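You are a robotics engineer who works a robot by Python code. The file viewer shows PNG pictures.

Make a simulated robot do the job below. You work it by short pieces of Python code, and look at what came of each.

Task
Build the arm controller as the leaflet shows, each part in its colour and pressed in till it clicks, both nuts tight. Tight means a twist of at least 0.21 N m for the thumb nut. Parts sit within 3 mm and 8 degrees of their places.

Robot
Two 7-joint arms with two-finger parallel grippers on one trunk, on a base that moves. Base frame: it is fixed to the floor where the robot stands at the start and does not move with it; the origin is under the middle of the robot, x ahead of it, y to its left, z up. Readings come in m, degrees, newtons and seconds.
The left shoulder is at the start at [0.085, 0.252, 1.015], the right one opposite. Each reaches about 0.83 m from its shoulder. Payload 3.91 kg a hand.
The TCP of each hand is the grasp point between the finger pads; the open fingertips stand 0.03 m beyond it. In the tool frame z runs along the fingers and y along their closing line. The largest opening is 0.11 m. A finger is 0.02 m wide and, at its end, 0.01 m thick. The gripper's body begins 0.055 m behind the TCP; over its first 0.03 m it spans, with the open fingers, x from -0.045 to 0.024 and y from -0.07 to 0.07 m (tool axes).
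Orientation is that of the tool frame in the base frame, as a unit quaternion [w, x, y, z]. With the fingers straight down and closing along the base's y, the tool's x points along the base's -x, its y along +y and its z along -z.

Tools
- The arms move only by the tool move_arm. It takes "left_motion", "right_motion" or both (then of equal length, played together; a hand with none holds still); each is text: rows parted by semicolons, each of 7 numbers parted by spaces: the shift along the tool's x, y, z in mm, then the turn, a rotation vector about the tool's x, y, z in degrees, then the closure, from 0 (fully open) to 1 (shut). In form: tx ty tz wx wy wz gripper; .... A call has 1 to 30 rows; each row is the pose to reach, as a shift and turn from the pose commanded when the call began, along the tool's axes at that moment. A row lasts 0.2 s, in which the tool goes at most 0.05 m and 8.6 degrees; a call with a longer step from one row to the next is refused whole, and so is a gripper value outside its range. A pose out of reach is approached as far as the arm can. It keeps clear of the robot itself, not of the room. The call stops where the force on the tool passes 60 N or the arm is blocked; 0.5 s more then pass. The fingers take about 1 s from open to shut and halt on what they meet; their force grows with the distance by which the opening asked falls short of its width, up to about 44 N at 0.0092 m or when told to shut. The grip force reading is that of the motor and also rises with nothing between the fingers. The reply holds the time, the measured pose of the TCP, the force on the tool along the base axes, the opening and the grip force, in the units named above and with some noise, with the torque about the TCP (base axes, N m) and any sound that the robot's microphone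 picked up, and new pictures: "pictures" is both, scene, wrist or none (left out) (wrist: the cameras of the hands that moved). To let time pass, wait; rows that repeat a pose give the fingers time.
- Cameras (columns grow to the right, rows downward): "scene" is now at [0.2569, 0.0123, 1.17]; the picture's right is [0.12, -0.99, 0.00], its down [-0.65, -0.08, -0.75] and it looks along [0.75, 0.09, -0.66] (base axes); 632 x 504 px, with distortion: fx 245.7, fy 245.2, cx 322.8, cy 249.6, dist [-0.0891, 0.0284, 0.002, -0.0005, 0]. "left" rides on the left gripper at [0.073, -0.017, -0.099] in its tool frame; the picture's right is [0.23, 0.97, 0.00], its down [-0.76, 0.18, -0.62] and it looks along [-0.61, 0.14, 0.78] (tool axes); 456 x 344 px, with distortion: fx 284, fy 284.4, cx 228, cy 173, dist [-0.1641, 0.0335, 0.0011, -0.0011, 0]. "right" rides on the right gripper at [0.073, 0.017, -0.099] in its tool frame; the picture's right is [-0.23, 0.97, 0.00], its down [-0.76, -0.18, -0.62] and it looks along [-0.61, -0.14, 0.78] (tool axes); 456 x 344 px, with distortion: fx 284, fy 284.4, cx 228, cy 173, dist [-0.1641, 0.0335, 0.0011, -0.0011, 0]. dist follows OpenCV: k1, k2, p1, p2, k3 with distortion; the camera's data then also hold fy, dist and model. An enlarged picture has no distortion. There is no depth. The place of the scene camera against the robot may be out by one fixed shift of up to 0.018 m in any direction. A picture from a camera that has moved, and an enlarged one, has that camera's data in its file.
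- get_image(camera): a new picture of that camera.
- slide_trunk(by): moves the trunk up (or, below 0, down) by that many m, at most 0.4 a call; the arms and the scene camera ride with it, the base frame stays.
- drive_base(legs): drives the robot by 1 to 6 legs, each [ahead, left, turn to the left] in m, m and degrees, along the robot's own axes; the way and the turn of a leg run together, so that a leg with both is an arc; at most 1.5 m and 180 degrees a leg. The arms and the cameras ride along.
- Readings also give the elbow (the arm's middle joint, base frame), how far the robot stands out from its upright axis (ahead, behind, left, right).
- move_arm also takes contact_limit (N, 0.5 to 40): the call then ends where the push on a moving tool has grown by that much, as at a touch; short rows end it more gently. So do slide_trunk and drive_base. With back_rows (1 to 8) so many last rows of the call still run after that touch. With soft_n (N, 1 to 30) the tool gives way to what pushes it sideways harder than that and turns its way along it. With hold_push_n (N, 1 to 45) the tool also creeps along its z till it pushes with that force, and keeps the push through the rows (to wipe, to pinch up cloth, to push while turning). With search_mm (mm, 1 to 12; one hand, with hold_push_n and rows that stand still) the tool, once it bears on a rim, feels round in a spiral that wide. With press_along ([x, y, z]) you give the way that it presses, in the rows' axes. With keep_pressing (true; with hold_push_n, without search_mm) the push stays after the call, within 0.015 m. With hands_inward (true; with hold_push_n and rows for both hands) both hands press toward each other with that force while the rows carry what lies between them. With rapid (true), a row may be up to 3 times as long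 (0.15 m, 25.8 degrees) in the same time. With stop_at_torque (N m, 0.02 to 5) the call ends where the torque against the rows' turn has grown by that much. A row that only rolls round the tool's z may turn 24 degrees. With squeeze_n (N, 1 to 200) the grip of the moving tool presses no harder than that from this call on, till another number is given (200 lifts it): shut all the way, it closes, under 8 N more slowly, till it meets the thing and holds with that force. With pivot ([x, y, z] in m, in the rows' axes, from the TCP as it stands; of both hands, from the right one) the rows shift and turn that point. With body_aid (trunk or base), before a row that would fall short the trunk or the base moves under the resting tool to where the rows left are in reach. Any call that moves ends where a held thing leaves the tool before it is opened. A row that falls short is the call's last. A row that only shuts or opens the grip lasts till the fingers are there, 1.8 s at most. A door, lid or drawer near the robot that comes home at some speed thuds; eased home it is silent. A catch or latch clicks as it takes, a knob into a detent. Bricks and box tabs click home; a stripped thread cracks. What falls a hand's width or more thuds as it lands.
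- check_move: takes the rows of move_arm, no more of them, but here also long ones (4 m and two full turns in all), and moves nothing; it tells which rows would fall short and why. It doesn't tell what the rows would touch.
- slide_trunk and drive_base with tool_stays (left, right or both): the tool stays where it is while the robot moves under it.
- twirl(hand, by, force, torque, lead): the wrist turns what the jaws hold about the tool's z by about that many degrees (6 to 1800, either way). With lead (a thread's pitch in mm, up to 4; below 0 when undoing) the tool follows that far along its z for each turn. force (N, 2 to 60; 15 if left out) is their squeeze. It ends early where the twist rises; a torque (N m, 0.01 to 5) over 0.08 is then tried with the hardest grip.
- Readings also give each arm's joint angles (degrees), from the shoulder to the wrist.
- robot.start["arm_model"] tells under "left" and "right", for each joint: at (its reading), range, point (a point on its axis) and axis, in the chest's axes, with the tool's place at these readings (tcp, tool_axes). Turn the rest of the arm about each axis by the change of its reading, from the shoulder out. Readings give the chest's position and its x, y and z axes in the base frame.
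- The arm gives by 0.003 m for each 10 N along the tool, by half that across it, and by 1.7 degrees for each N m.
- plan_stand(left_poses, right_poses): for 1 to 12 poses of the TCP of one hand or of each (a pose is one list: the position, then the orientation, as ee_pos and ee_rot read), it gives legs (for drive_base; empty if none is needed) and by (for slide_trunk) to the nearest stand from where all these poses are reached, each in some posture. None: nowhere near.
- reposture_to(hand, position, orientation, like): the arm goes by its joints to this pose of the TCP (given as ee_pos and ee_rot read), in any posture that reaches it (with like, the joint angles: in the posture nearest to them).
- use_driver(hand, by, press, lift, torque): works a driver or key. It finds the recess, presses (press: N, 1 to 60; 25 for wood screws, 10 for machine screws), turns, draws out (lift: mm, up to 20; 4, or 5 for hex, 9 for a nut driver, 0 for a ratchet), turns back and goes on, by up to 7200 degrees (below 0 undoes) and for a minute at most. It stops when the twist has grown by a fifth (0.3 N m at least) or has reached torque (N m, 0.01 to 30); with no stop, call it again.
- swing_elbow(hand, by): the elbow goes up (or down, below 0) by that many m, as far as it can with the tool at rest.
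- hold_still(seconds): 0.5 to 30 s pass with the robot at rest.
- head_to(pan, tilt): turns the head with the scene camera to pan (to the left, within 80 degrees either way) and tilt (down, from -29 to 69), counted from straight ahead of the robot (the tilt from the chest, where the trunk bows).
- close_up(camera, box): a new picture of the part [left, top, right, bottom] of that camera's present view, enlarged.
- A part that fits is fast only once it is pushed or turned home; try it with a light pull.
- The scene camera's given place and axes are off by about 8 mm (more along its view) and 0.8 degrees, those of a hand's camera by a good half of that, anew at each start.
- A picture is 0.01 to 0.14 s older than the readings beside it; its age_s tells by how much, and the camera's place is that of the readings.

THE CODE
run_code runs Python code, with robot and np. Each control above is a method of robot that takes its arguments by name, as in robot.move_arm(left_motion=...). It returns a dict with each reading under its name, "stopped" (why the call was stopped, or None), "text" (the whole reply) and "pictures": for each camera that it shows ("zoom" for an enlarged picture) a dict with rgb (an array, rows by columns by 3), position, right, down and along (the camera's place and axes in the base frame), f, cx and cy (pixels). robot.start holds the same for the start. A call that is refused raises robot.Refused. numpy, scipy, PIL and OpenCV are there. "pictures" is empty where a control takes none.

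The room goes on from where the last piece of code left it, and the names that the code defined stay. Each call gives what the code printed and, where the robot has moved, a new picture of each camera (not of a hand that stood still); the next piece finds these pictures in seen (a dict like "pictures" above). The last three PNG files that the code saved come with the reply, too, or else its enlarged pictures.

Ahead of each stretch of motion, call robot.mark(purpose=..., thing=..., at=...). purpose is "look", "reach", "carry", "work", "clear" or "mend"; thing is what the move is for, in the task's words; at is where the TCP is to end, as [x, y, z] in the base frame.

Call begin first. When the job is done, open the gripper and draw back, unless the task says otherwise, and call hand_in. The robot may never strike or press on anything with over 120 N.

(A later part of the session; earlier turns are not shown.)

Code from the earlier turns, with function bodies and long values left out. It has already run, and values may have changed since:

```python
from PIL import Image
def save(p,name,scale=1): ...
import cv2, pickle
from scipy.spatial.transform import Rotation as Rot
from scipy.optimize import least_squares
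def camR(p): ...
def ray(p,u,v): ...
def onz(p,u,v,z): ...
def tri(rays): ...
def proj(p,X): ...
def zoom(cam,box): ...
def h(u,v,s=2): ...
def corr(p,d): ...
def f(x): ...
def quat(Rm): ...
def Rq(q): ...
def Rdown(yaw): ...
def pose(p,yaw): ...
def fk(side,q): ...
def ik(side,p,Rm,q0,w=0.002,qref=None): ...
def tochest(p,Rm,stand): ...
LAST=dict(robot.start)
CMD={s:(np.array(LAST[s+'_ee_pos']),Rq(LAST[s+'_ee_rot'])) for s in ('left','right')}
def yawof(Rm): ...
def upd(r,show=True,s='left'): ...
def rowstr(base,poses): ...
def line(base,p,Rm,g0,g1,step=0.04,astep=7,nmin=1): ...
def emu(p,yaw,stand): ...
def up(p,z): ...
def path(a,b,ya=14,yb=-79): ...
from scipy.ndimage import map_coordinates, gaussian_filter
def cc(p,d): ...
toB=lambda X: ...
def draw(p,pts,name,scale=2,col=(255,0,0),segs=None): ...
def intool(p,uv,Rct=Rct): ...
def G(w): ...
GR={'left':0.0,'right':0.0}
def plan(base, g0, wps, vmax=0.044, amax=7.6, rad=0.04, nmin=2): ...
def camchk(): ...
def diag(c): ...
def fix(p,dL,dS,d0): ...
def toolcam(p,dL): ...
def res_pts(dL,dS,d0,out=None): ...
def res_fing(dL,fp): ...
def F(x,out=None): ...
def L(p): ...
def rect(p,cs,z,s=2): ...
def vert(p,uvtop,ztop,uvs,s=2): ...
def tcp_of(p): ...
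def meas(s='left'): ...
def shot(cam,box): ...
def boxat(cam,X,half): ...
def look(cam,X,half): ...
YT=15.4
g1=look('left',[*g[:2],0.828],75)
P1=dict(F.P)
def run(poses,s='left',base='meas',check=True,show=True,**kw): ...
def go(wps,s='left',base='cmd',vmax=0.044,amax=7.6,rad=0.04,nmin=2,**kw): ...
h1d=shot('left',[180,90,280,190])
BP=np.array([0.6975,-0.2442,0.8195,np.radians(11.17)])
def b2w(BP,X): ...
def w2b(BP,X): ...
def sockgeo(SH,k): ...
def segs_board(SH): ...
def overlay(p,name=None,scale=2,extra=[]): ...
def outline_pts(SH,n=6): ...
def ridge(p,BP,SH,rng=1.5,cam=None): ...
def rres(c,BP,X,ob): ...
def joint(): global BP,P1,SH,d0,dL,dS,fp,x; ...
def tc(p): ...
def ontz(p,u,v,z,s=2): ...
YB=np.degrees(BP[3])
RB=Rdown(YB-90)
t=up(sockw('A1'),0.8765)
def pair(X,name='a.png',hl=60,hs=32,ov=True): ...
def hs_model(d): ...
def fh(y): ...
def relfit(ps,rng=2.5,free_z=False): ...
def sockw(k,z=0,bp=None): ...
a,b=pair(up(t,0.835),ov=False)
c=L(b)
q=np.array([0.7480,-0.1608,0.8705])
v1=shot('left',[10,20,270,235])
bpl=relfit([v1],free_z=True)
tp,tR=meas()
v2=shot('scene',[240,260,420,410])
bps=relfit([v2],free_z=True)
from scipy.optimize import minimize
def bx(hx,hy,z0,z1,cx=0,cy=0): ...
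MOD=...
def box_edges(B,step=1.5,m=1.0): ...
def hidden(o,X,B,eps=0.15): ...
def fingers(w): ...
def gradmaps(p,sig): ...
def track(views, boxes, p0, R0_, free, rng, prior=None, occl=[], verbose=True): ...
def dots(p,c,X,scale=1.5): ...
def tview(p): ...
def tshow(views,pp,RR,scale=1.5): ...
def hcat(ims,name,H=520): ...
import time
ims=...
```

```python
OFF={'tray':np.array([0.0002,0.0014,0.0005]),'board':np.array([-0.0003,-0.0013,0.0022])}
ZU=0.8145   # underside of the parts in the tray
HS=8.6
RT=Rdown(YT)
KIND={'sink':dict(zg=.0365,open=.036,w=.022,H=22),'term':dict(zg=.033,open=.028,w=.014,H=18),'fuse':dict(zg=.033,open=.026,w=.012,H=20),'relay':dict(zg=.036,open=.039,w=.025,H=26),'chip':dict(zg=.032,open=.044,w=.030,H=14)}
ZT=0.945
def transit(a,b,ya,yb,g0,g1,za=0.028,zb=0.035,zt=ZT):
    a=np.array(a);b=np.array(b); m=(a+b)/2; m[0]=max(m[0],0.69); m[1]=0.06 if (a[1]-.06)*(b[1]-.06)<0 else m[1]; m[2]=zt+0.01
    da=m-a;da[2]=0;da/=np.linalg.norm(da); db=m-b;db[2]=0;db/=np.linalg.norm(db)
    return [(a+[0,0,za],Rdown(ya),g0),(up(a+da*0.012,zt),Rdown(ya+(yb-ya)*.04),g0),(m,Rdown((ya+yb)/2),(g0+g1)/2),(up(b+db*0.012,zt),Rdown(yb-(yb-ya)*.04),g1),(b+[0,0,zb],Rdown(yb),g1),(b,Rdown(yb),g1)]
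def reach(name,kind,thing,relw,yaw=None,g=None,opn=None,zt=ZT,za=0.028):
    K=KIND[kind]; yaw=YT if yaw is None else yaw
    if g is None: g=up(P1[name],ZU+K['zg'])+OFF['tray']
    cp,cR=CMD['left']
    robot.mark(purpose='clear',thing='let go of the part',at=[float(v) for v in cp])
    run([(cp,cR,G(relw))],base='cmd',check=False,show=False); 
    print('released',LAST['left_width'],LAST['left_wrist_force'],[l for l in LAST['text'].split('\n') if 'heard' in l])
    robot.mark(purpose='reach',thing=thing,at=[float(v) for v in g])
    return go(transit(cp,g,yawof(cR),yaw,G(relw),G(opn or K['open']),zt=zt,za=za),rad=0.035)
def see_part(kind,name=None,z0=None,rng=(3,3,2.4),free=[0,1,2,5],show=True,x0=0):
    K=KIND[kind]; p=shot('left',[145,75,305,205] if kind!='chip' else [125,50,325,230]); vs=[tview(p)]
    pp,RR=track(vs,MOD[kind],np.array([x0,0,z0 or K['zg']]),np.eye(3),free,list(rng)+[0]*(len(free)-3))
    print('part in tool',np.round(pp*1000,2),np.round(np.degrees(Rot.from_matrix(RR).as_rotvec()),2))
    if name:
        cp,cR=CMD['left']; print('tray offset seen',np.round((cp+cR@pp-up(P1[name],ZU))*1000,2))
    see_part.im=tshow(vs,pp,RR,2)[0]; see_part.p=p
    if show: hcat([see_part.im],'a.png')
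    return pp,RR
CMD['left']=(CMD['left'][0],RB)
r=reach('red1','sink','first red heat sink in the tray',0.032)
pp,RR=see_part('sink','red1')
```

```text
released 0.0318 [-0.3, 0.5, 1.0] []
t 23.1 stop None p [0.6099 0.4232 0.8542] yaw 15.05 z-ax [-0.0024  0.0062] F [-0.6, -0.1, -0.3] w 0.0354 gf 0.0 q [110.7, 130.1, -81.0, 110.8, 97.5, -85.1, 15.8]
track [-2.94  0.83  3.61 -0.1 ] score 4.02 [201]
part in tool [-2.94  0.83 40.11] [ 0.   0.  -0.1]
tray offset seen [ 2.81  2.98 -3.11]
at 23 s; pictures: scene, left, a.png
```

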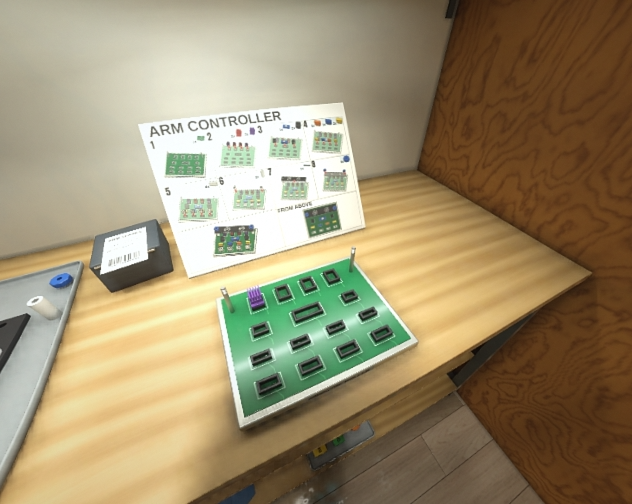

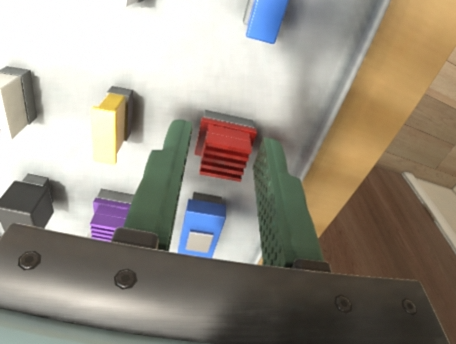

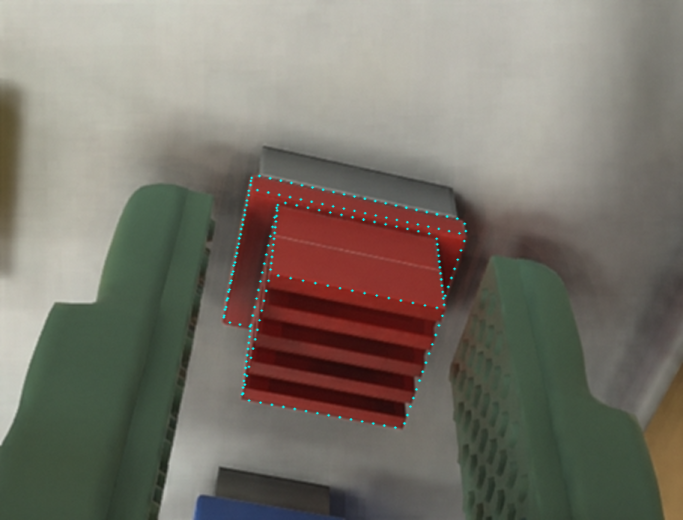

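```python
CMD['left']=(np.array([0.6095,0.4225,0.8545]),Rot.from_rotvec([0.005,0.001,0]).as_matrix()@Rdown(15.2))
OFF['board']=np.array([0.0,0.0,0.001])
def blend(k=0.3):
    cp,cR=CMD['left']; mp,mR=meas(); dv=Rot.from_matrix(mR@cR.T).as_rotvec()
    CMD['left']=(cp,Rot.from_rotvec(k*dv).as_matrix()@cR); print('meas-cmd',np.round((mp-cp)*1000,1),np.round(np.degrees(dv),2))
def grasp(kind,pp,RR,name=None,xo=0.0,**kw):
    K=KIND[kind]; cp,cR=CMD['left']; X=cp+cR@pp; Rg=Rdown(yawof(cR@RR))
    if name: OFF['tray']=0.5*OFF['tray']+0.5*(X-up(P1[name],ZU))
    g=X-Rg@np.array([xo,-0.0002,K['zg']])
    r=run([(g,Rg,GR['left']),(g,Rg,G(K['w']+0.006)),(g,Rg,1.0)],base='cmd',check=False,**kw)
    return r
def carry(kind,sk,thing,hov=0.014):
    K=KIND[kind]; cp,cR=CMD['left']; t=sockw(sk,HS)+OFF['board']+[0,0,K['zg']+hov]
    robot.mark(purpose='carry',thing=thing,at=[float(v) for v in t-[0,0,hov]])
    r=go(transit(cp,t,yawof(cR),YB-90,1,1,za=0.025,zb=0.03),rad=0.035); blend(); return r
def board_rel():
    v1=shot('left',[0,0,300,240]); v1b=shot('left',[200,0,456,230]); bpl=relfit([v1,v1b],rng=3.5,free_z=True); return bpl
def see_sock(kind,sk,pp0=None,free=[0,1,2,4,5],rng=(2.4,1.2,2.4)):
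    global BP
    v2=shot('scene',[225,250,425,425]); bps=relfit([v2]); 
    if np.abs((bps-BP)[:2]).max()>0.0008 or abs(bps[3]-BP[3])>0.004: print('BOARD MOVED')
    bpl=board_rel(); tp,tR=meas(); st=tR.T@(sockw(sk,HS,bpl)-tp)
    pp,RR=see_part(kind,free=free,rng=rng,show=False)
    ys=np.degrees(bpl[3])-90-yawof(tR)
    print('socket in tool',np.round(st*1000,2),'yaw err %.2f'%ys,'socket-part',np.round((st-pp)*1000,2))
    b=look('scene',sockw(sk,15),26); hcat([see_part.im,b['rgb']],'a.png')
    cp,cR=CMD['left']; OFF['board']=0.5*OFF['board']+0.5*(cp+cR@st-sockw(sk,HS))
    return st,ys,pp,RR
r=grasp('sink',pp,RR,'red1'); assert 0.019<r['left_width']<0.023
r=carry('sink','A2','red heat sink to the second back socket')
st,ys,pp,RR=see_sock('sink','A2')
```

```text
t 24.2 stop None p [0.6122 0.4256 0.8494] yaw 15.61 z-ax [0.0047 0.004 ] F [0.3, 0.4, 0.2] w 0.021 gf 43.6 q [110.8, 129.8, -81.7, 110.2, 97.4, -84.1, 15.9]
t 28.6 stop None p [ 0.7595 -0.2053  0.8813] yaw -78.50 z-ax [0.0047 0.0018] F [-0.7, 0.3, -0.6] w 0.021 gf 44.6 q [128.4, 28.4, -85.7, 96.5, 93.5, -95.8, 9.3]
meas-cmd [1.9 2.6 0.7] [ 0.1  -0.27  0.22]
board shift mm/deg [-0.01  0.    0.05 -0.02] n [235] med 0.036
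board shift mm/deg [-1.43 -0.41  0.53  0.04] n [163, 37] med 0.036
track [ 0.11 -0.07 -0.49 -0.04  0.14] score 3.96 [88]
part in tool [ 0.11 -0.07 36.01] [ 0.   -0.04  0.14]
socket in tool [-2.29 -4.16 51.62] yaw err -0.17 socket-part [-2.4  -4.09 15.62]
at 29 s; pictures: scene, left, a.png
```

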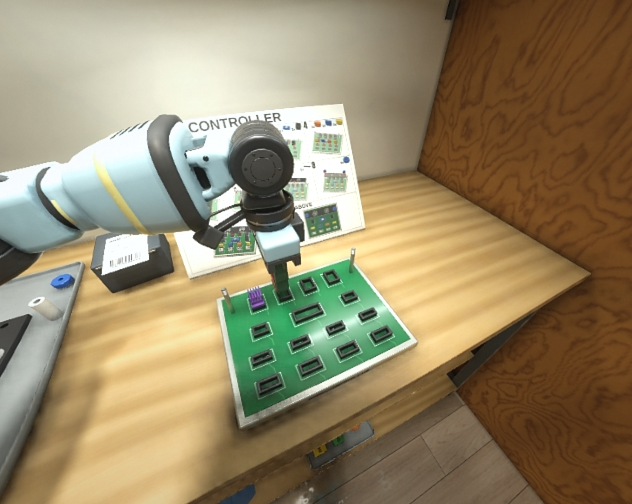

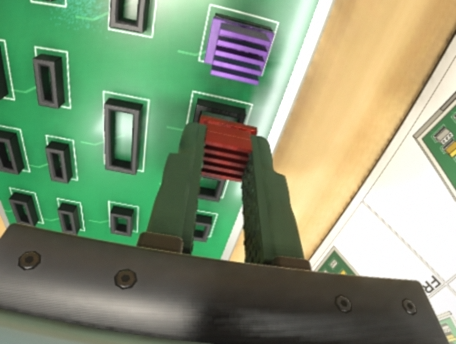

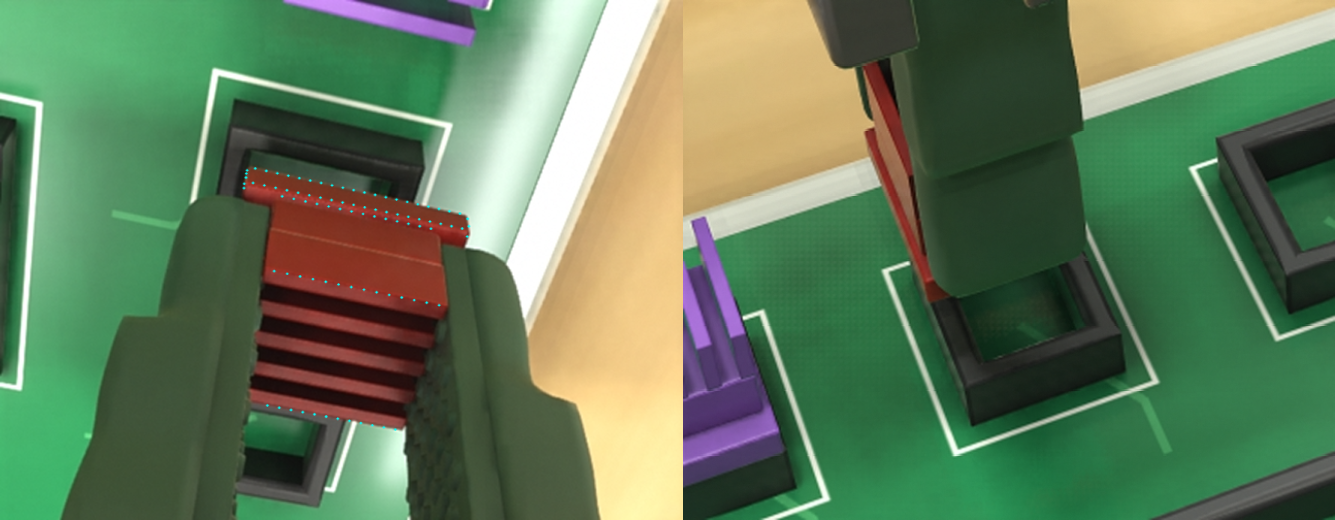

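```python
OFF['board']=np.zeros(3); OFF['tray']=np.zeros(3)
def press(kind,sk,thing,st,ys,pp,RR,deep=0.009,lim=25,plug=0.004):
    cp,cR=CMD['left']
    # put my record of the commanded pose where the picture shows the hand to be
    S=sockw(sk,HS); CMD['left']=(S-cR@st,cR); print('arrival error',np.round((CMD['left'][0]-cp)*1000,1)); cp=CMD['left'][0]
    yp=np.degrees(Rot.from_matrix(RR).as_rotvec()[2])
    Rg=Rdown(yawof(cR)+0.7*(ys+yp))
    pl=pp+RR@np.array([0,0,plug]); t=S-Rg@pl-[0,0,plug]
    press.seat=(t,Rg)
    robot.mark(purpose='work',thing=thing,at=[float(v) for v in t])
    z0=cp[2]-t[2]; zz=[max(z0-.002,0.0115),0.0105]+list(np.linspace(0.008,-deep,int(round((deep+.008)/.0028))+1))
    r=run([(t+[0,0,z],Rg,1) for z in zz],base='cmd',contact_limit=lim)
    return r
def pull(thing,upz=0.0045):
    t,Rg=press.seat
    robot.mark(purpose='work',thing='light pull on '+thing,at=[float(v) for v in t])
    return run([(t+[0,0,z],Rg,1) for z in (-0.001,upz,upz,upz)],base='cmd',check=False)
def seated(kind,sk,pp0):
    bpl=board_rel(); tp,tR=meas(); st=tR.T@(sockw(sk,HS,bpl)-tp)
    pp,RR=see_part(kind,z0=pp0[2],x0=pp0[0],free=[0,1,2,4,5],rng=(1.2,0.6,1.8),show=False)
    print('SEATED? socket-part',np.round((st-pp)*1000,2))
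    b=look('scene',sockw(sk,12),22); hcat([see_part.im,b['rgb']],'a.png',420); return st,pp
r=press('sink','A2','press the red heat sink into its socket',st,ys,pp,RR)
if 'snap' in r['text'] and not r['stopped']: pull('the red heat sink')
_=seated('sink','A2',pp)
```

```text
arrival error [3.6 3.  0.1]
t 30.7 stop None p [ 0.7572 -0.2075  0.8652] yaw -78.42 z-ax [0.0014 0.0006] F [-3.0, 8.1, 20.3] w 0.021 gf 43.9 q [126.5, 27.9, -86.0, 96.4, 92.1, -94.6, 9.8]
    ['heard: snap']
t 31.6 stop None p [ 0.7563 -0.2079  0.8657] yaw -78.53 z-ax [-0.0021  0.0011] F [-2.0, 1.5, -7.4] w 0.021 gf 44.2 q [126.5, 28.0, -85.8, 96.6, 92.3, -94.9, 9.8]
board shift mm/deg [-1.53  0.43  0.02 -0.02] n [149, 33] med 0.049
track [-0.05 -0.06 -0.1  -0.39 -0.47] score 3.95 [88]
part in tool [ 0.06 -0.06 35.91] [ 0.   -0.39 -0.47]
SEATED? socket-part [ 0.4  -0.    0.57]
at 32 s; pictures: scene, left, a.png
```

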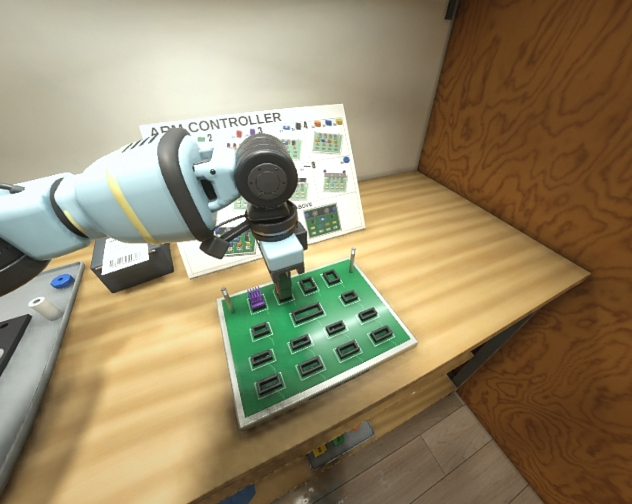

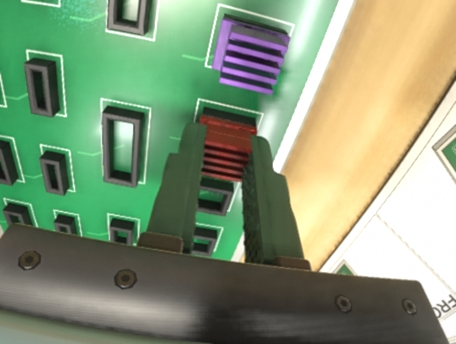

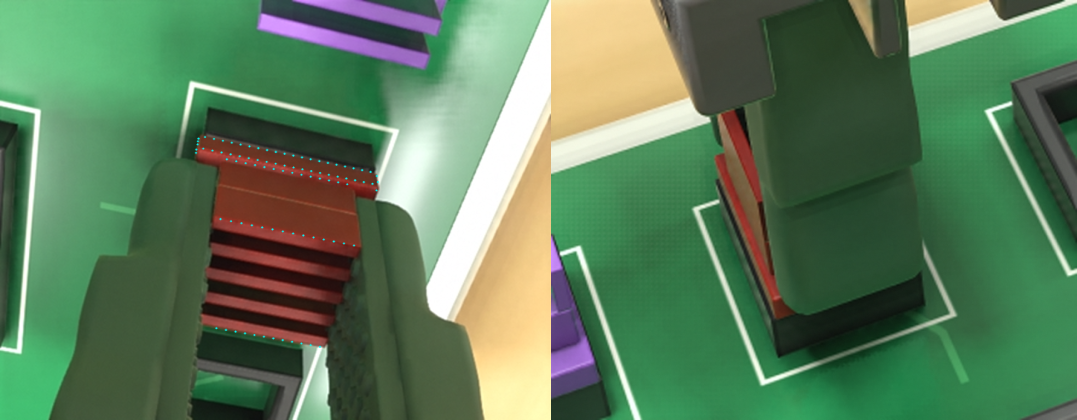

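```python
def pull(thing,upz=0.003):
    t,Rg=press.seat
    robot.mark(purpose='work',thing='light pull on '+thing,at=[float(v) for v in t])
    return run([(t+[0,0,z],Rg,1) for z in (-0.001,upz,upz,upz)],base='cmd',check=False)
def fetch(name,kind,sk,what,relw,**kw):
    r=reach(name,kind,what+' in the tray',relw,**kw); blend()
    pp,RR=see_part(kind,name,rng=(4.2,4.2,3.0),show=False); im=see_part.im
    hcat([im],'t.png',350)
    assert np.abs(pp[:2]).max()<0.0055 and abs(pp[2]-KIND[kind]['zg'])<0.0045 and track.score>MINS[kind], 'check the picture'
    r=grasp(kind,pp,RR); assert abs(r['left_width']-KIND[kind]['w']+0.001)<0.002,'grip'
    r=carry(kind,sk,what+' to socket '+sk); assert not r['stopped']
    return see_sock(kind,sk)
def fit_in(kind,sk,what,st,ys,pp,RR,**kw):
    assert np.abs((st-pp)[:2]).max()<0.006 and 0.009<(st-pp)[2]<0.02
    r=press(kind,sk,'press the '+what+' into its socket',st,ys,pp,RR,**kw)
    if 'snap' in r['text'] and not r['stopped']: pull('the '+what)
    else: print('NO SNAP OR STOPPED')
    return seated(kind,sk,pp)
MINS={'sink':3.3}
res=fetch('red2','sink','A3','second red heat sink',0.032)
```

```text
released 0.032 [-0.4, 0.5, 0.1] []
t 36.7 stop None p [0.8551 0.3662 0.8462] yaw 15.43 z-ax [ 0.0032 -0.0013] F [-0.1, -0.2, -0.1] w 0.0361 gf 0.1 q [119.3, 85.6, -80.9, 72.3, 88.6, -93.2, 21.6]
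meas-cmd [-3.9 -0.2 -4.8] [-0.07 -0.19  0.03]
track [-4.85 -0.05 -2.82  0.36] score 4.02 [201]
part in tool [-4.85 -0.05 33.68] [0.   0.   0.36]
tray offset seen [4.72 1.22 2.83]
t 37.8 stop None p [0.86   0.3661 0.8506] yaw 15.49 z-ax [-0.0039  0.    ] F [0.0, 0.2, 0.2] w 0.0209 gf 44.0 q [119.7, 84.4, -80.5, 70.5, 88.1, -94.4, 20.9]
t 42.1 stop None p [ 0.7678 -0.2542  0.8768] yaw -78.54 z-ax [ 0.0028 -0.0037] F [-0.4, 0.0, -0.6] w 0.0209 gf 44.2 q [125.1, 19.7, -83.2, 86.3, 90.0, -96.7, 7.6]
meas-cmd [ 0.9  0.7 -2.8] [-0.21 -0.16  0.18]
board shift mm/deg [ 0.07 -0.01  0.   -0.03] n [232] med 0.037
board shift mm/deg [-0.95  0.71 -0.32  0.05] n [115, 33] med 0.061
track [-0.99 -0.09 -0.18  0.13  0.35] score 3.84 [88]
part in tool [-0.99 -0.09 36.32] [0.   0.13 0.35]
socket in tool [ 0.6  -1.89 48.  ] yaw err -0.13 socket-part [ 1.58 -1.8  11.68]
at 42 s; pictures: scene, left, t.png, a.png
```

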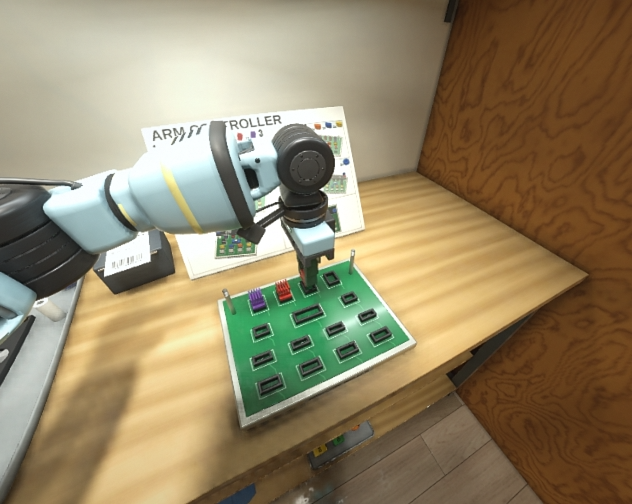

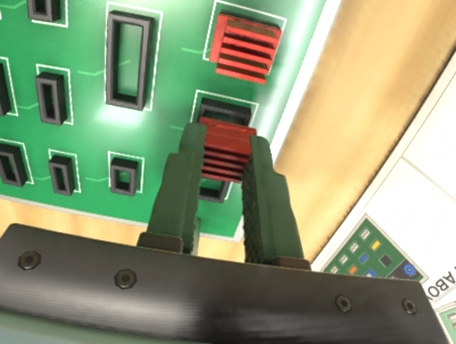

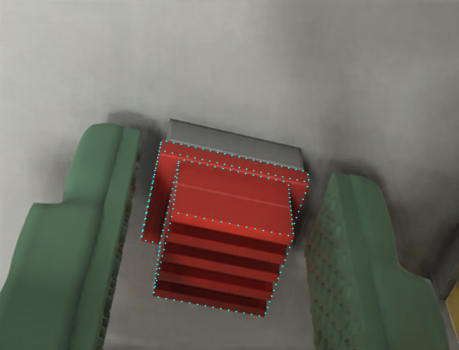

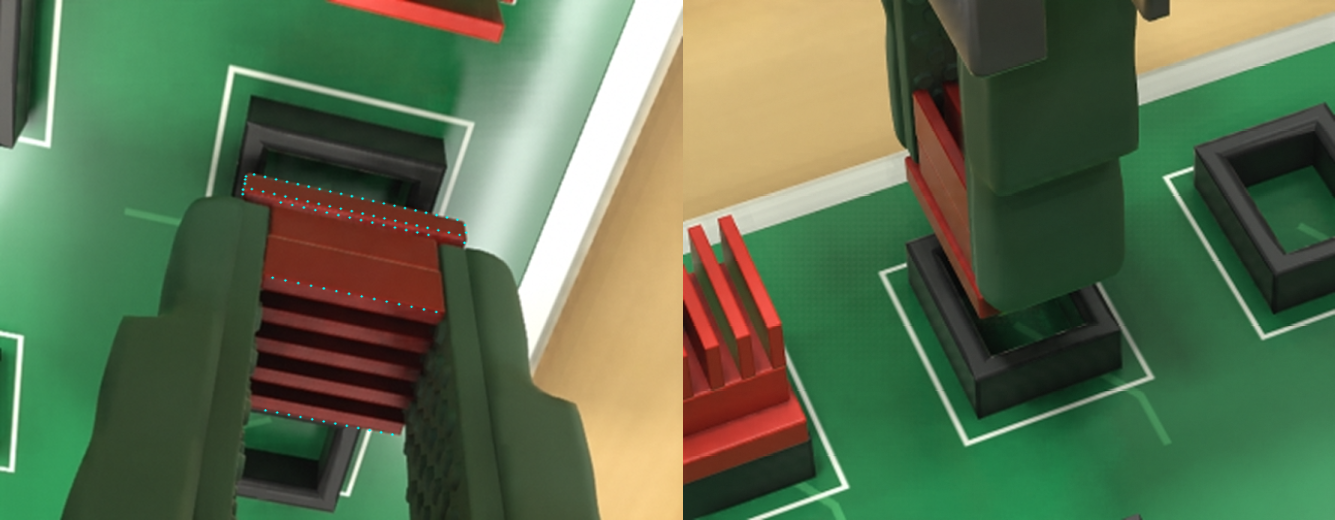

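```python
_=fit_in('sink','A3','second red heat sink',*res)
```

```text
arrival error [ 1.9 -0.2 -2.5]
t 44.1 stop None p [ 0.767  -0.2536  0.8657] yaw -78.35 z-ax [ 0.0048 -0.0039] F [3.3, 2.6, 16.8] w 0.0209 gf 43.7 q [123.9, 19.9, -83.5, 86.9, 88.9, -96.0, 8.1]
    ['heard: snap']
t 45.0 stop None p [ 0.7645 -0.2544  0.8654] yaw -78.42 z-ax [-0.0008  0.0034] F [2.5, 3.7, -4.1] w 0.0209 gf 43.7 q [124.0, 19.6, -83.4, 86.7, 89.1, -96.5, 8.2]
board shift mm/deg [-2.32  0.16 -0.49 -0.05] n [112, 28] med 0.064
track [-0.24 -0.02  0.03 -0.64 -0.51] score 3.89 [85]
part in tool [-1.22 -0.02 36.36] [ 0.   -0.64 -0.51]
SEATED? socket-part [0.58 0.   0.42]
at 45 s; pictures: scene, left, a.png
```

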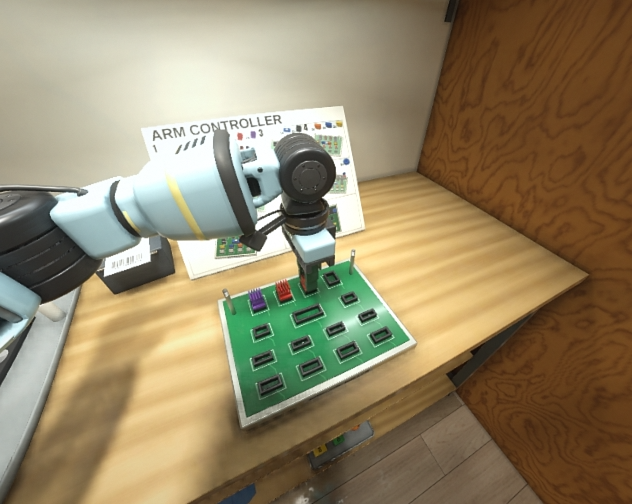

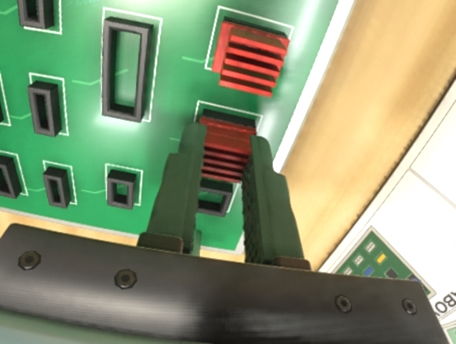

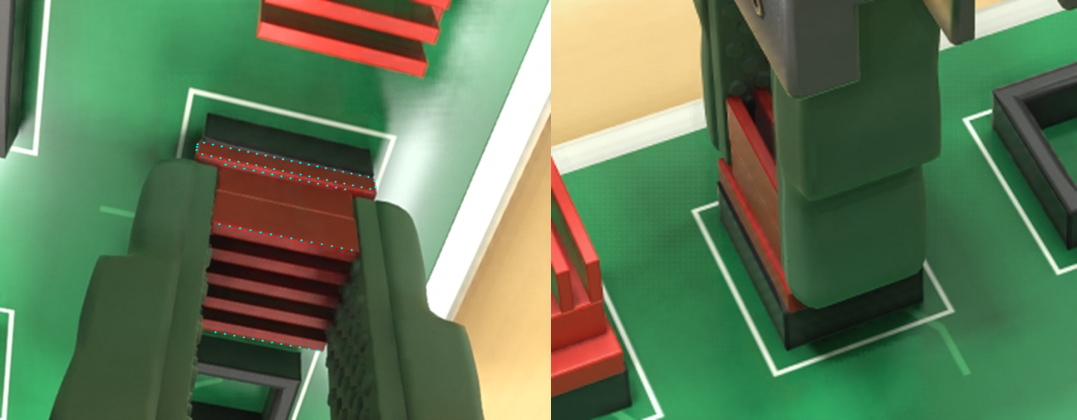

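```python
P1['pur2']=np.array([0.6975,0.3852,0.836]); P1['rel1']=np.array([0.7128,0.3274,0.8405])
OFF['tray']=np.array([0.001,0,0.002]); OFF['board']=np.array([-0.001,0,0.002])
def see_sock(kind,sk,free=[0,1,2,4,5],rng=(2.4,1.2,2.4)):
    v2=shot('scene',[225,250,425,425]); bps=relfit([v2]); 
    if np.abs((bps-BP)[:2]).max()>0.0008 or abs(bps[3]-BP[3])>0.004: print('BOARD MOVED')
    bpl=board_rel(); tp,tR=meas(); st=tR.T@(sockw(sk,HS,bpl)-tp)
    pp,RR=see_part(kind,free=free,rng=rng,show=False); pp=pp+[0.0004,0,0.0004]
    ys=np.degrees(bpl[3])-90-yawof(tR); see_sock.bpl=bpl; see_sock.bps=bps
    print('socket in tool',np.round(st*1000,2),'yaw err %.2f'%ys,'socket-part',np.round((st-pp)*1000,2))
    b=look('scene',sockw(sk,15),26); see_sock.b=b; hcat([see_part.im,b['rgb']],'a.png',450)
    return st,ys,pp,RR
res=fetch('pur2','sink','A4','second purple heat sink',0.032)
```

```text
released 0.0319 [0.6, 1.0, -0.1] []
t 50.4 stop None p [0.6941 0.3858 0.8518] yaw 15.39 z-ax [-0.0042  0.0001] F [-0.1, 0.4, 0.0] w 0.0361 gf 0.0 q [110.8, 114.9, -78.5, 104.9, 95.5, -87.6, 25.5]
meas-cmd [-4.4  0.6 -1.2] [ 0.01  0.24 -0.01]
track [-4.84 -0.16  4.5  -0.97] score 2.98 [201]
part in tool [-4.84 -0.16 41.  ] [ 0.    0.   -0.97]
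tray offset seen [ 5.66  1.14 -2.51]
Traceback (most recent call last):
  File "code42", line 13, in <module>
    res=fetch('pur2','sink','A4','second purple heat sink',0.032)
  File "code40", line 10, in fetch
    assert np.abs(pp[:2]).max()<0.0055 and abs(pp[2]-KIND[kind]['zg'])<0.0045 and track.score>MINS[kind], 'check the picture'
           ^^^^^^^^^^^^^^^^^^^^^^^^^^^^^^^^^^^^^^^^^^^^^^^^^^^^^^^^^^^^^^^^^^^^^^^^^^^^^^^^^^^^^^^^^^^^^
AssertionError: check the picture
at 50 s; pictures: scene, left, t.png
```

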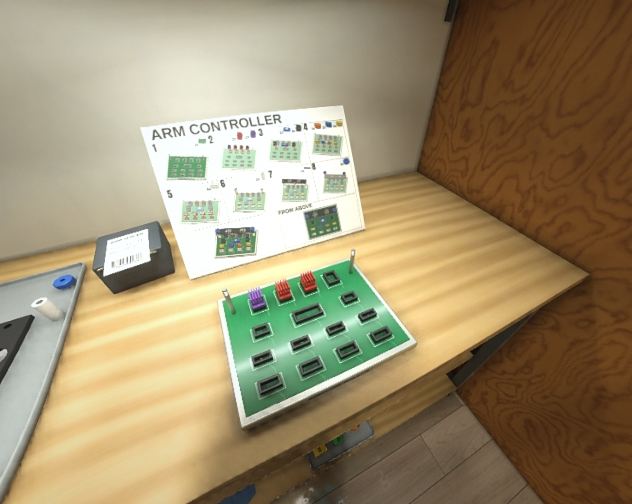

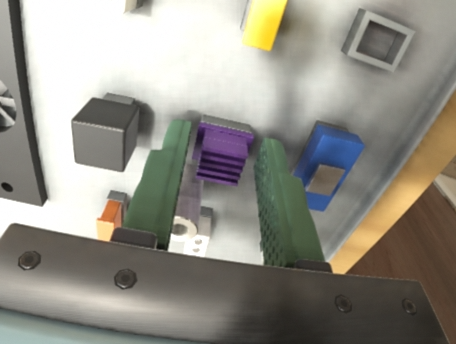

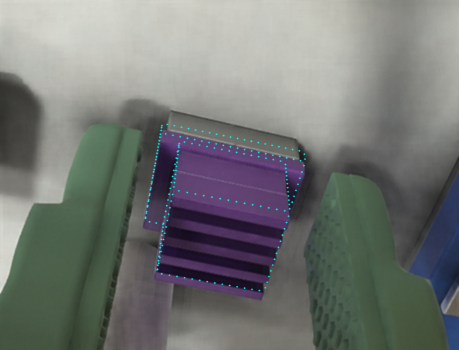

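```python
pp,RR=see_part('sink','pur2',rng=(4.2,2.4,3.6),x0=-0.006,z0=0.038,show=False); hcat([see_part.im],'t.png',350)
v_rel=shot('left',[50,80,170,185]); v_chip=shot('left',[270,105,390,220])
save(v_rel,'a.png',2); save(v_chip,'b.png',2)
```

```text
track [-0.09 -0.13  2.02  0.51] score 3.60 [202]
part in tool [-6.09 -0.13 40.02] [0.   0.   0.51]
tray offset seen [ 6.86  1.5  -1.53]
at 50 s; pictures: t.png, a.png, b.png
```

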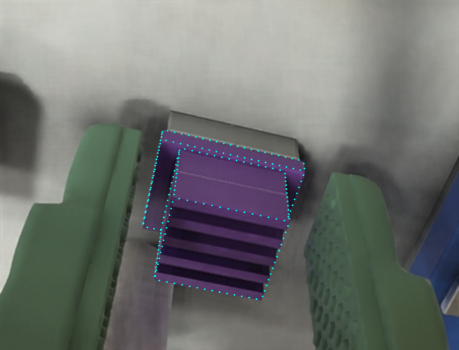

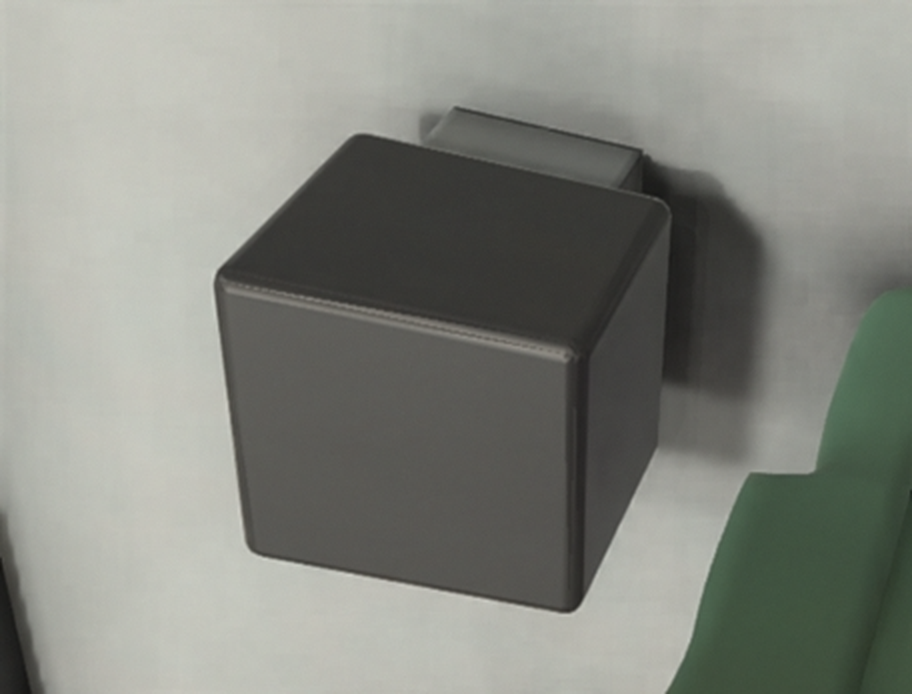

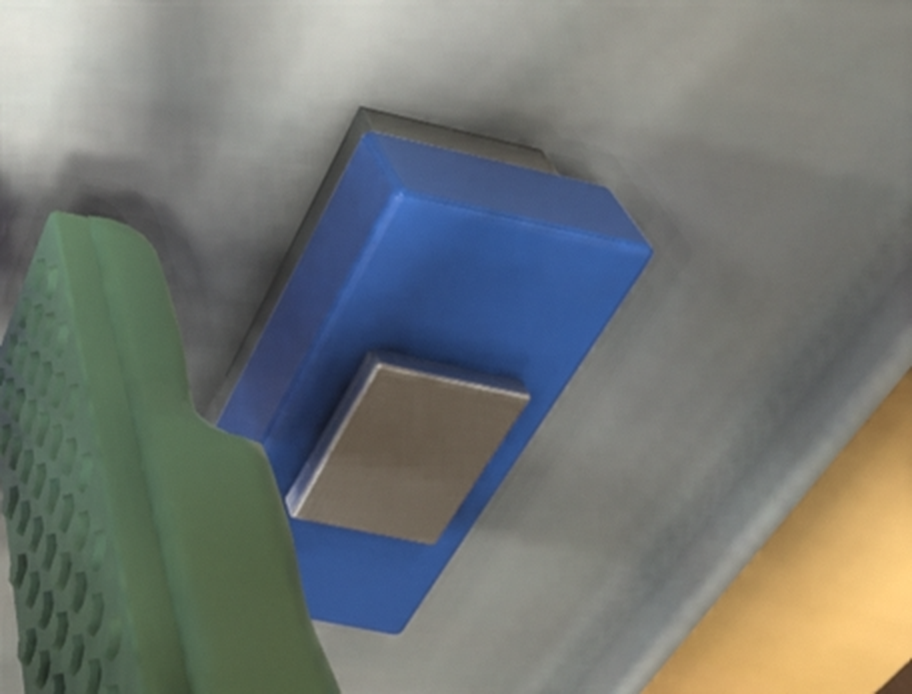

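```python
def fitbox(p,obs,zu,y0):
    def ff(y):
        res=[]
        for (sx,sy,top),uv in obs:
            X=np.array([y[0],y[1],zu])+Rot.from_euler('z',y[2],degrees=True).as_matrix()@np.array([sx*y[3],sy*y[4],-y[5]*top])
            res+=list(proj(tc(p),X/1000)[0]-h(*uv))
        return res
    s=least_squares(ff,y0); print(np.round(s.x,2),np.round(s.fun,1)); return s.x
zu=pp[2]*1000
fitbox(v_rel,[((1,-1,0),(355,130)),((1,1,0),(673,202)),((1,-1,1),(212,276)),((1,1,1),(583,356)),((-1,-1,1),(250,552)),((-1,1,1),(577,614)),((-1,1,0),(659,445))],zu,[-5,-60,0,12,12,26])
fitbox(v_chip,[((1,-1,0),(368,131)),((1,1,0),(608,186)),((1,-1,1),(399,193)),((1,1,1),(655,249)),((-1,1,1),(400,634))],zu,[-5,60,0,26,15,14])
for z in (zu-14,zu-15,zu-16): print(z,[np.round(ontz(v_chip,u,v,z/1000)[:2],1) for u,v in [(378,363),(531,396),(435,544),(291,516)]])
r=grasp('sink',pp,RR); assert abs(r['left_width']-0.021)<0.002
r=carry('sink','A4','second purple heat sink to the back-right socket')
res=see_sock('sink','A4')
```

```text
[ -5.5  -60.34   0.53  12.47  12.74  25.47] [ 0.2  0.4 -0.6 -0.1  0.6  0.4  0.6 -0.8 -1.1  0.4  0.5  0.2 -0.4 -0.5]
[-6.99 60.76  0.02 26.06 12.65 11.29] [-0.3 -0.   0.3 -0.   0.3 -0.2 -0.4  0.2  0.1  0.1]
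26.01889356660454 [array([ 2.8, 53. ]), array([ 2.6, 69. ]), array([-17.4,  68.9]), array([-17.3,  52.9])]
25.01889356660454 [array([ 3.5, 52.4]), array([ 3.3, 68.2]), array([-16.6,  68.2]), array([-16.5,  52.3])]
24.01889356660454 [array([ 4.1, 51.8]), array([ 3.9, 67.5]), array([-15.8,  67.5]), array([-15.7,  51.7])]
t 51.4 stop None p [0.702  0.3872 0.8492] yaw 14.90 z-ax [-0.0032 -0.0016] F [-0.7, -0.1, 0.5] w 0.0209 gf 44.5 q [110.4, 113.6, -78.7, 103.4, 95.2, -87.2, 24.6]
t 56.1 stop None p [ 0.7731 -0.3041  0.8825] yaw -78.68 z-ax [-0.0032  0.0026] F [-0.5, 0.5, 0.2] w 0.0209 gf 43.7 q [127.4, 10.5, -85.7, 73.9, 91.5, -95.6, 4.4]
meas-cmd [-2.3 -2.   0.9] [0.15 0.18 0.04]
board shift mm/deg [ 0.07 -0.05  0.03 -0.02] n [232] med 0.04
board shift mm/deg [-1.66 -0.19 -0.09  0.06] n [89, 33] med 0.035
track [ 1.52 -0.45 -1.37 -1.18 -0.28] score 3.88 [88]
part in tool [ 1.52 -0.45 35.13] [ 0.   -1.18 -0.28]
socket in tool [ 1.37  2.13 53.46] yaw err 0.02 socket-part [-0.55  2.58 17.93]
at 56 s; pictures: scene, left, a.png
```

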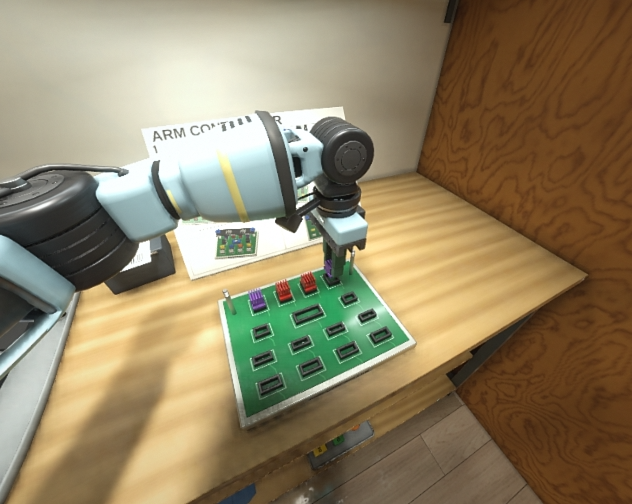

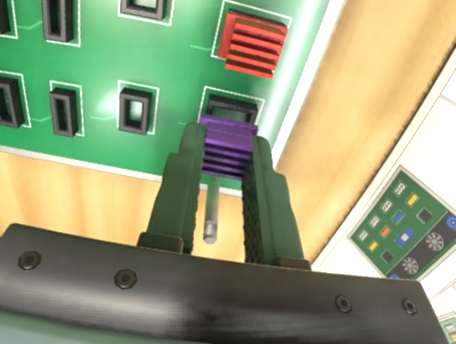

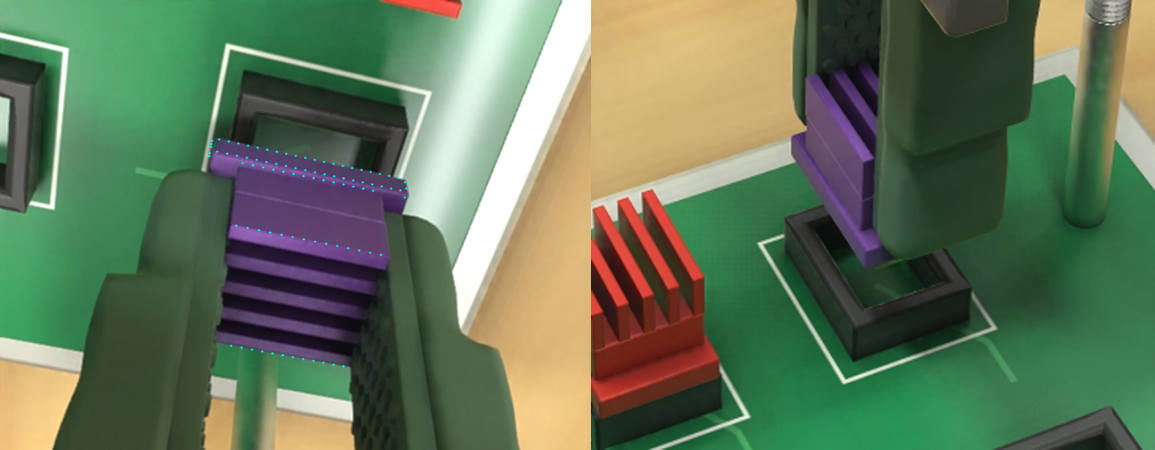

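```python
_=fit_in('sink','A4','second purple heat sink',*res)
```

```text
arrival error [-0.8 -1.8  1. ]
t 58.2 stop None p [ 0.7742 -0.3032  0.8651] yaw -78.64 z-ax [ 0.0025 -0.0018] F [1.1, 0.9, 18.6] w 0.0209 gf 44.1 q [127.0, 10.7, -87.7, 74.0, 91.4, -93.3, 4.2]
    ['heard: snap']
t 59.1 stop None p [ 0.7749 -0.3024  0.8654] yaw -78.69 z-ax [-0.0019  0.0038] F [-0.3, -0.6, -5.2] w 0.0209 gf 43.3 q [127.0, 10.7, -87.4, 74.1, 91.4, -93.7, 4.2]
board shift mm/deg [-2.07  1.26  0.09  0.1 ] n [74, 23] med 0.032
track [-0.63 -0.04 -0.17 -1.22 -0.78] score 4.01 [118]
part in tool [ 1.29 -0.04 35.36] [ 0.   -1.22 -0.78]
SEATED? socket-part [ 0.32 -0.11  0.79]
at 59 s; pictures: scene, left, a.png
```

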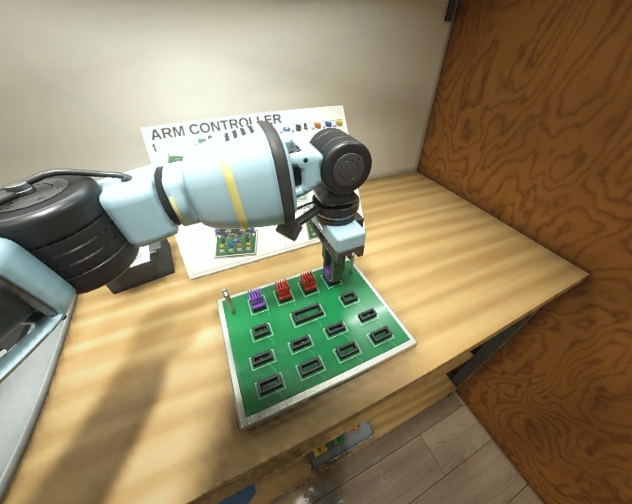

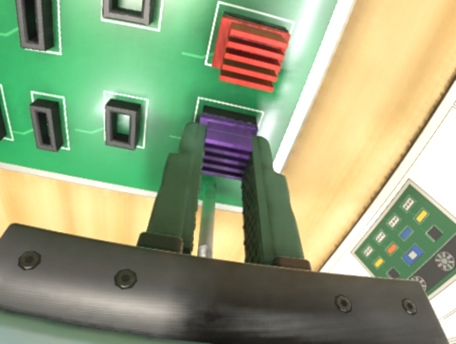

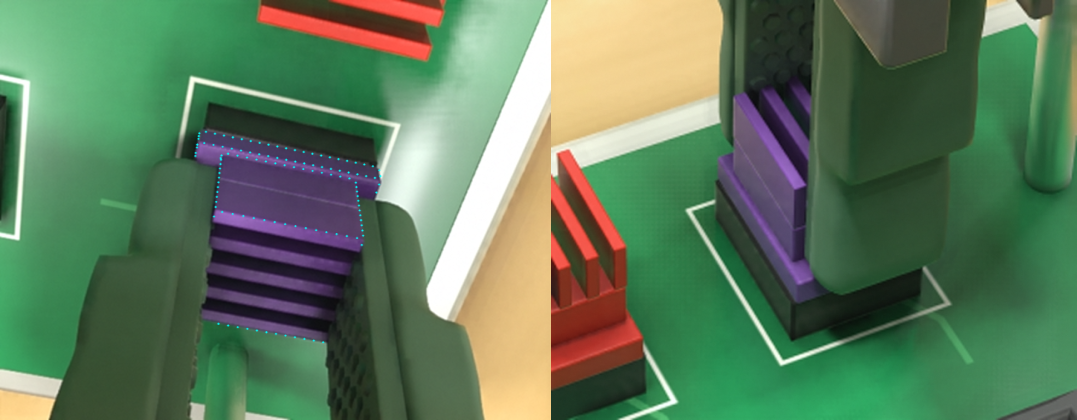

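```python
MOD['chip']=[bx(26,12.8,-11.6,0),bx(10,8,-13.8,-11.6)]; MOD['relay']=[bx(12.5,12.6,-25.5,0)]
KIND['chip'].update(zg=.031,open=.040,w=.026); KIND['relay'].update(zg=.034,open=.040,w=.026)
OFF['tray']=np.array([0.005,0.001,0.002]); OFF['board']=np.array([0,0,0.002])
r=reach('chip','chip','blue chip module in the tray',0.032); blend()
pp,RR=see_part('chip','chip',rng=(6,4.2,3.6),z0=0.033)
```

```text
released 0.032 [-0.5, -0.4, 0.4] []
t 65.3 stop None p [0.6813 0.4451 0.8466] yaw 15.52 z-ax [-0.0034  0.0028] F [0.1, -0.5, -0.6] w 0.0399 gf 0.0 q [109.3, 116.9, -80.8, 96.3, 96.2, -85.0, 14.8]
meas-cmd [-5.2  1.3 -0.9] [0.16 0.2  0.12]
track [-3.31 -0.   -0.7   0.3 ] score 4.14 [243]
part in tool [-3.31 -0.   32.3 ] [0.  0.  0.3]
tray offset seen [8.16 1.91 0.7 ]
at 65 s; pictures: scene, left, a.png
```

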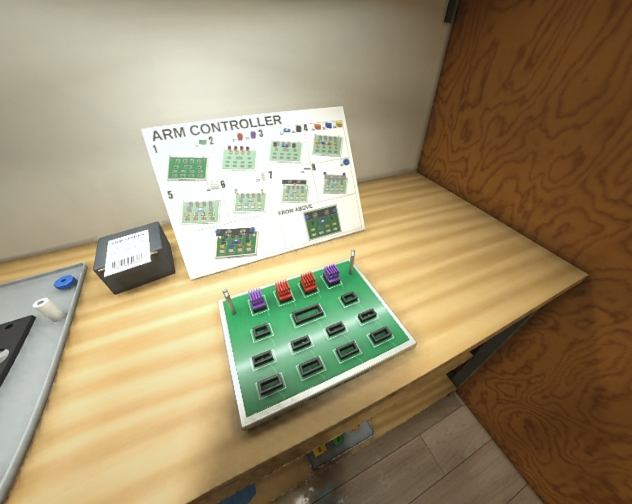

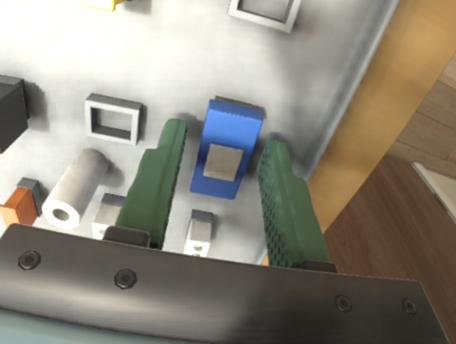

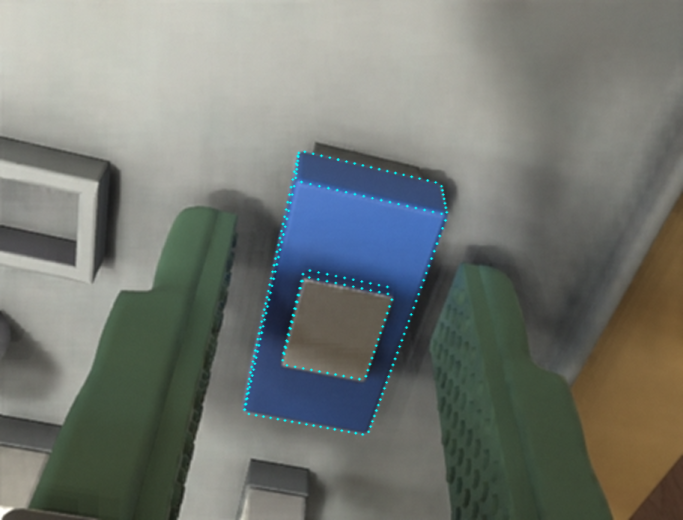

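```python
def reframe(c,bp,tp,tR):
    # camera c (whose frame sees the board at bp) -> the tool frame of the hand camera's fit
    bl=see_sock.bpl; Rz=Rot.from_euler('z',bl[3]-bp[3]).as_matrix(); q=dict(c)
    q['position']=tR.T@(Rz@(c['position']-bp[:3])+bl[:3]-tp)
    for k in ('right','down','along'): q[k]=tR.T@Rz@c[k]
    return q
def two_view(kind,res,free=[0,1,2,3,4,5]):
    st,ys,pp,RR=res; tp,tR=meas(); b=see_sock.b; a=see_part.p
    vs=[tview(a),(b,reframe(L(b),see_sock.bps,tp,tR),(np.zeros(3),np.eye(3)),a['w'])]
    p2,R2=track(vs,MOD[kind],pp,RR,free,[1.2,0,1.8]+[0]*(len(free)-3))
    print('two views: part in tool',np.round(p2*1000,2),np.round(np.degrees(Rot.from_matrix(R2).as_rotvec()),2),'socket-part',np.round((st-p2)*1000,2))
    hcat(tshow(vs,p2,R2),'a.png',500); return st,ys,p2,R2
r=grasp('chip',pp,RR); assert abs(r['left_width']-0.025)<0.002
r=carry('chip','B2','blue chip module to the long middle socket')
res=see_sock('chip','B2'); res2=two_view('chip',res)
```

```text
t 66.4 stop None p [0.6856 0.4436 0.8457] yaw 15.05 z-ax [-0.0033  0.0019] F [-0.7, 0.4, -0.2] w 0.0245 gf 43.9 q [109.2, 116.3, -80.8, 95.5, 96.2, -85.0, 14.0]
t 71.1 stop None p [ 0.7033 -0.2418  0.8778] yaw -78.72 z-ax [0.0009 0.0005] F [0.2, -0.2, 0.9] w 0.0245 gf 44.0 q [127.1, 22.6, -85.7, 101.0, 93.4, -94.7, 19.4]
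meas-cmd [-3.8  0.6  1.6] [ 0.03 -0.05  0.01]
board shift mm/deg [ 0.02 -0.08  0.01 -0.03] n [187] med 0.032
board shift mm/deg [-1.48  0.22 -1.04  0.03] n [122, 72] med 0.048
track [ 0.63 -0.    0.13  0.58 -0.63] score 5.03 [171]
part in tool [ 0.63 -0.   31.13] [ 0.    0.58 -0.63]
socket in tool [-0.84  2.12 49.68] yaw err 0.02 socket-part [-1.87  2.13 18.15]
track [-0.39 -0.06 -0.09  0.17 -0.05  0.07] score 4.20 [171, 123]
two views: part in tool [ 0.64 -0.06 31.45] [ 0.17  0.53 -0.56] socket-part [-1.48  2.18 18.23]
at 71 s; pictures: scene, left, a.png
```

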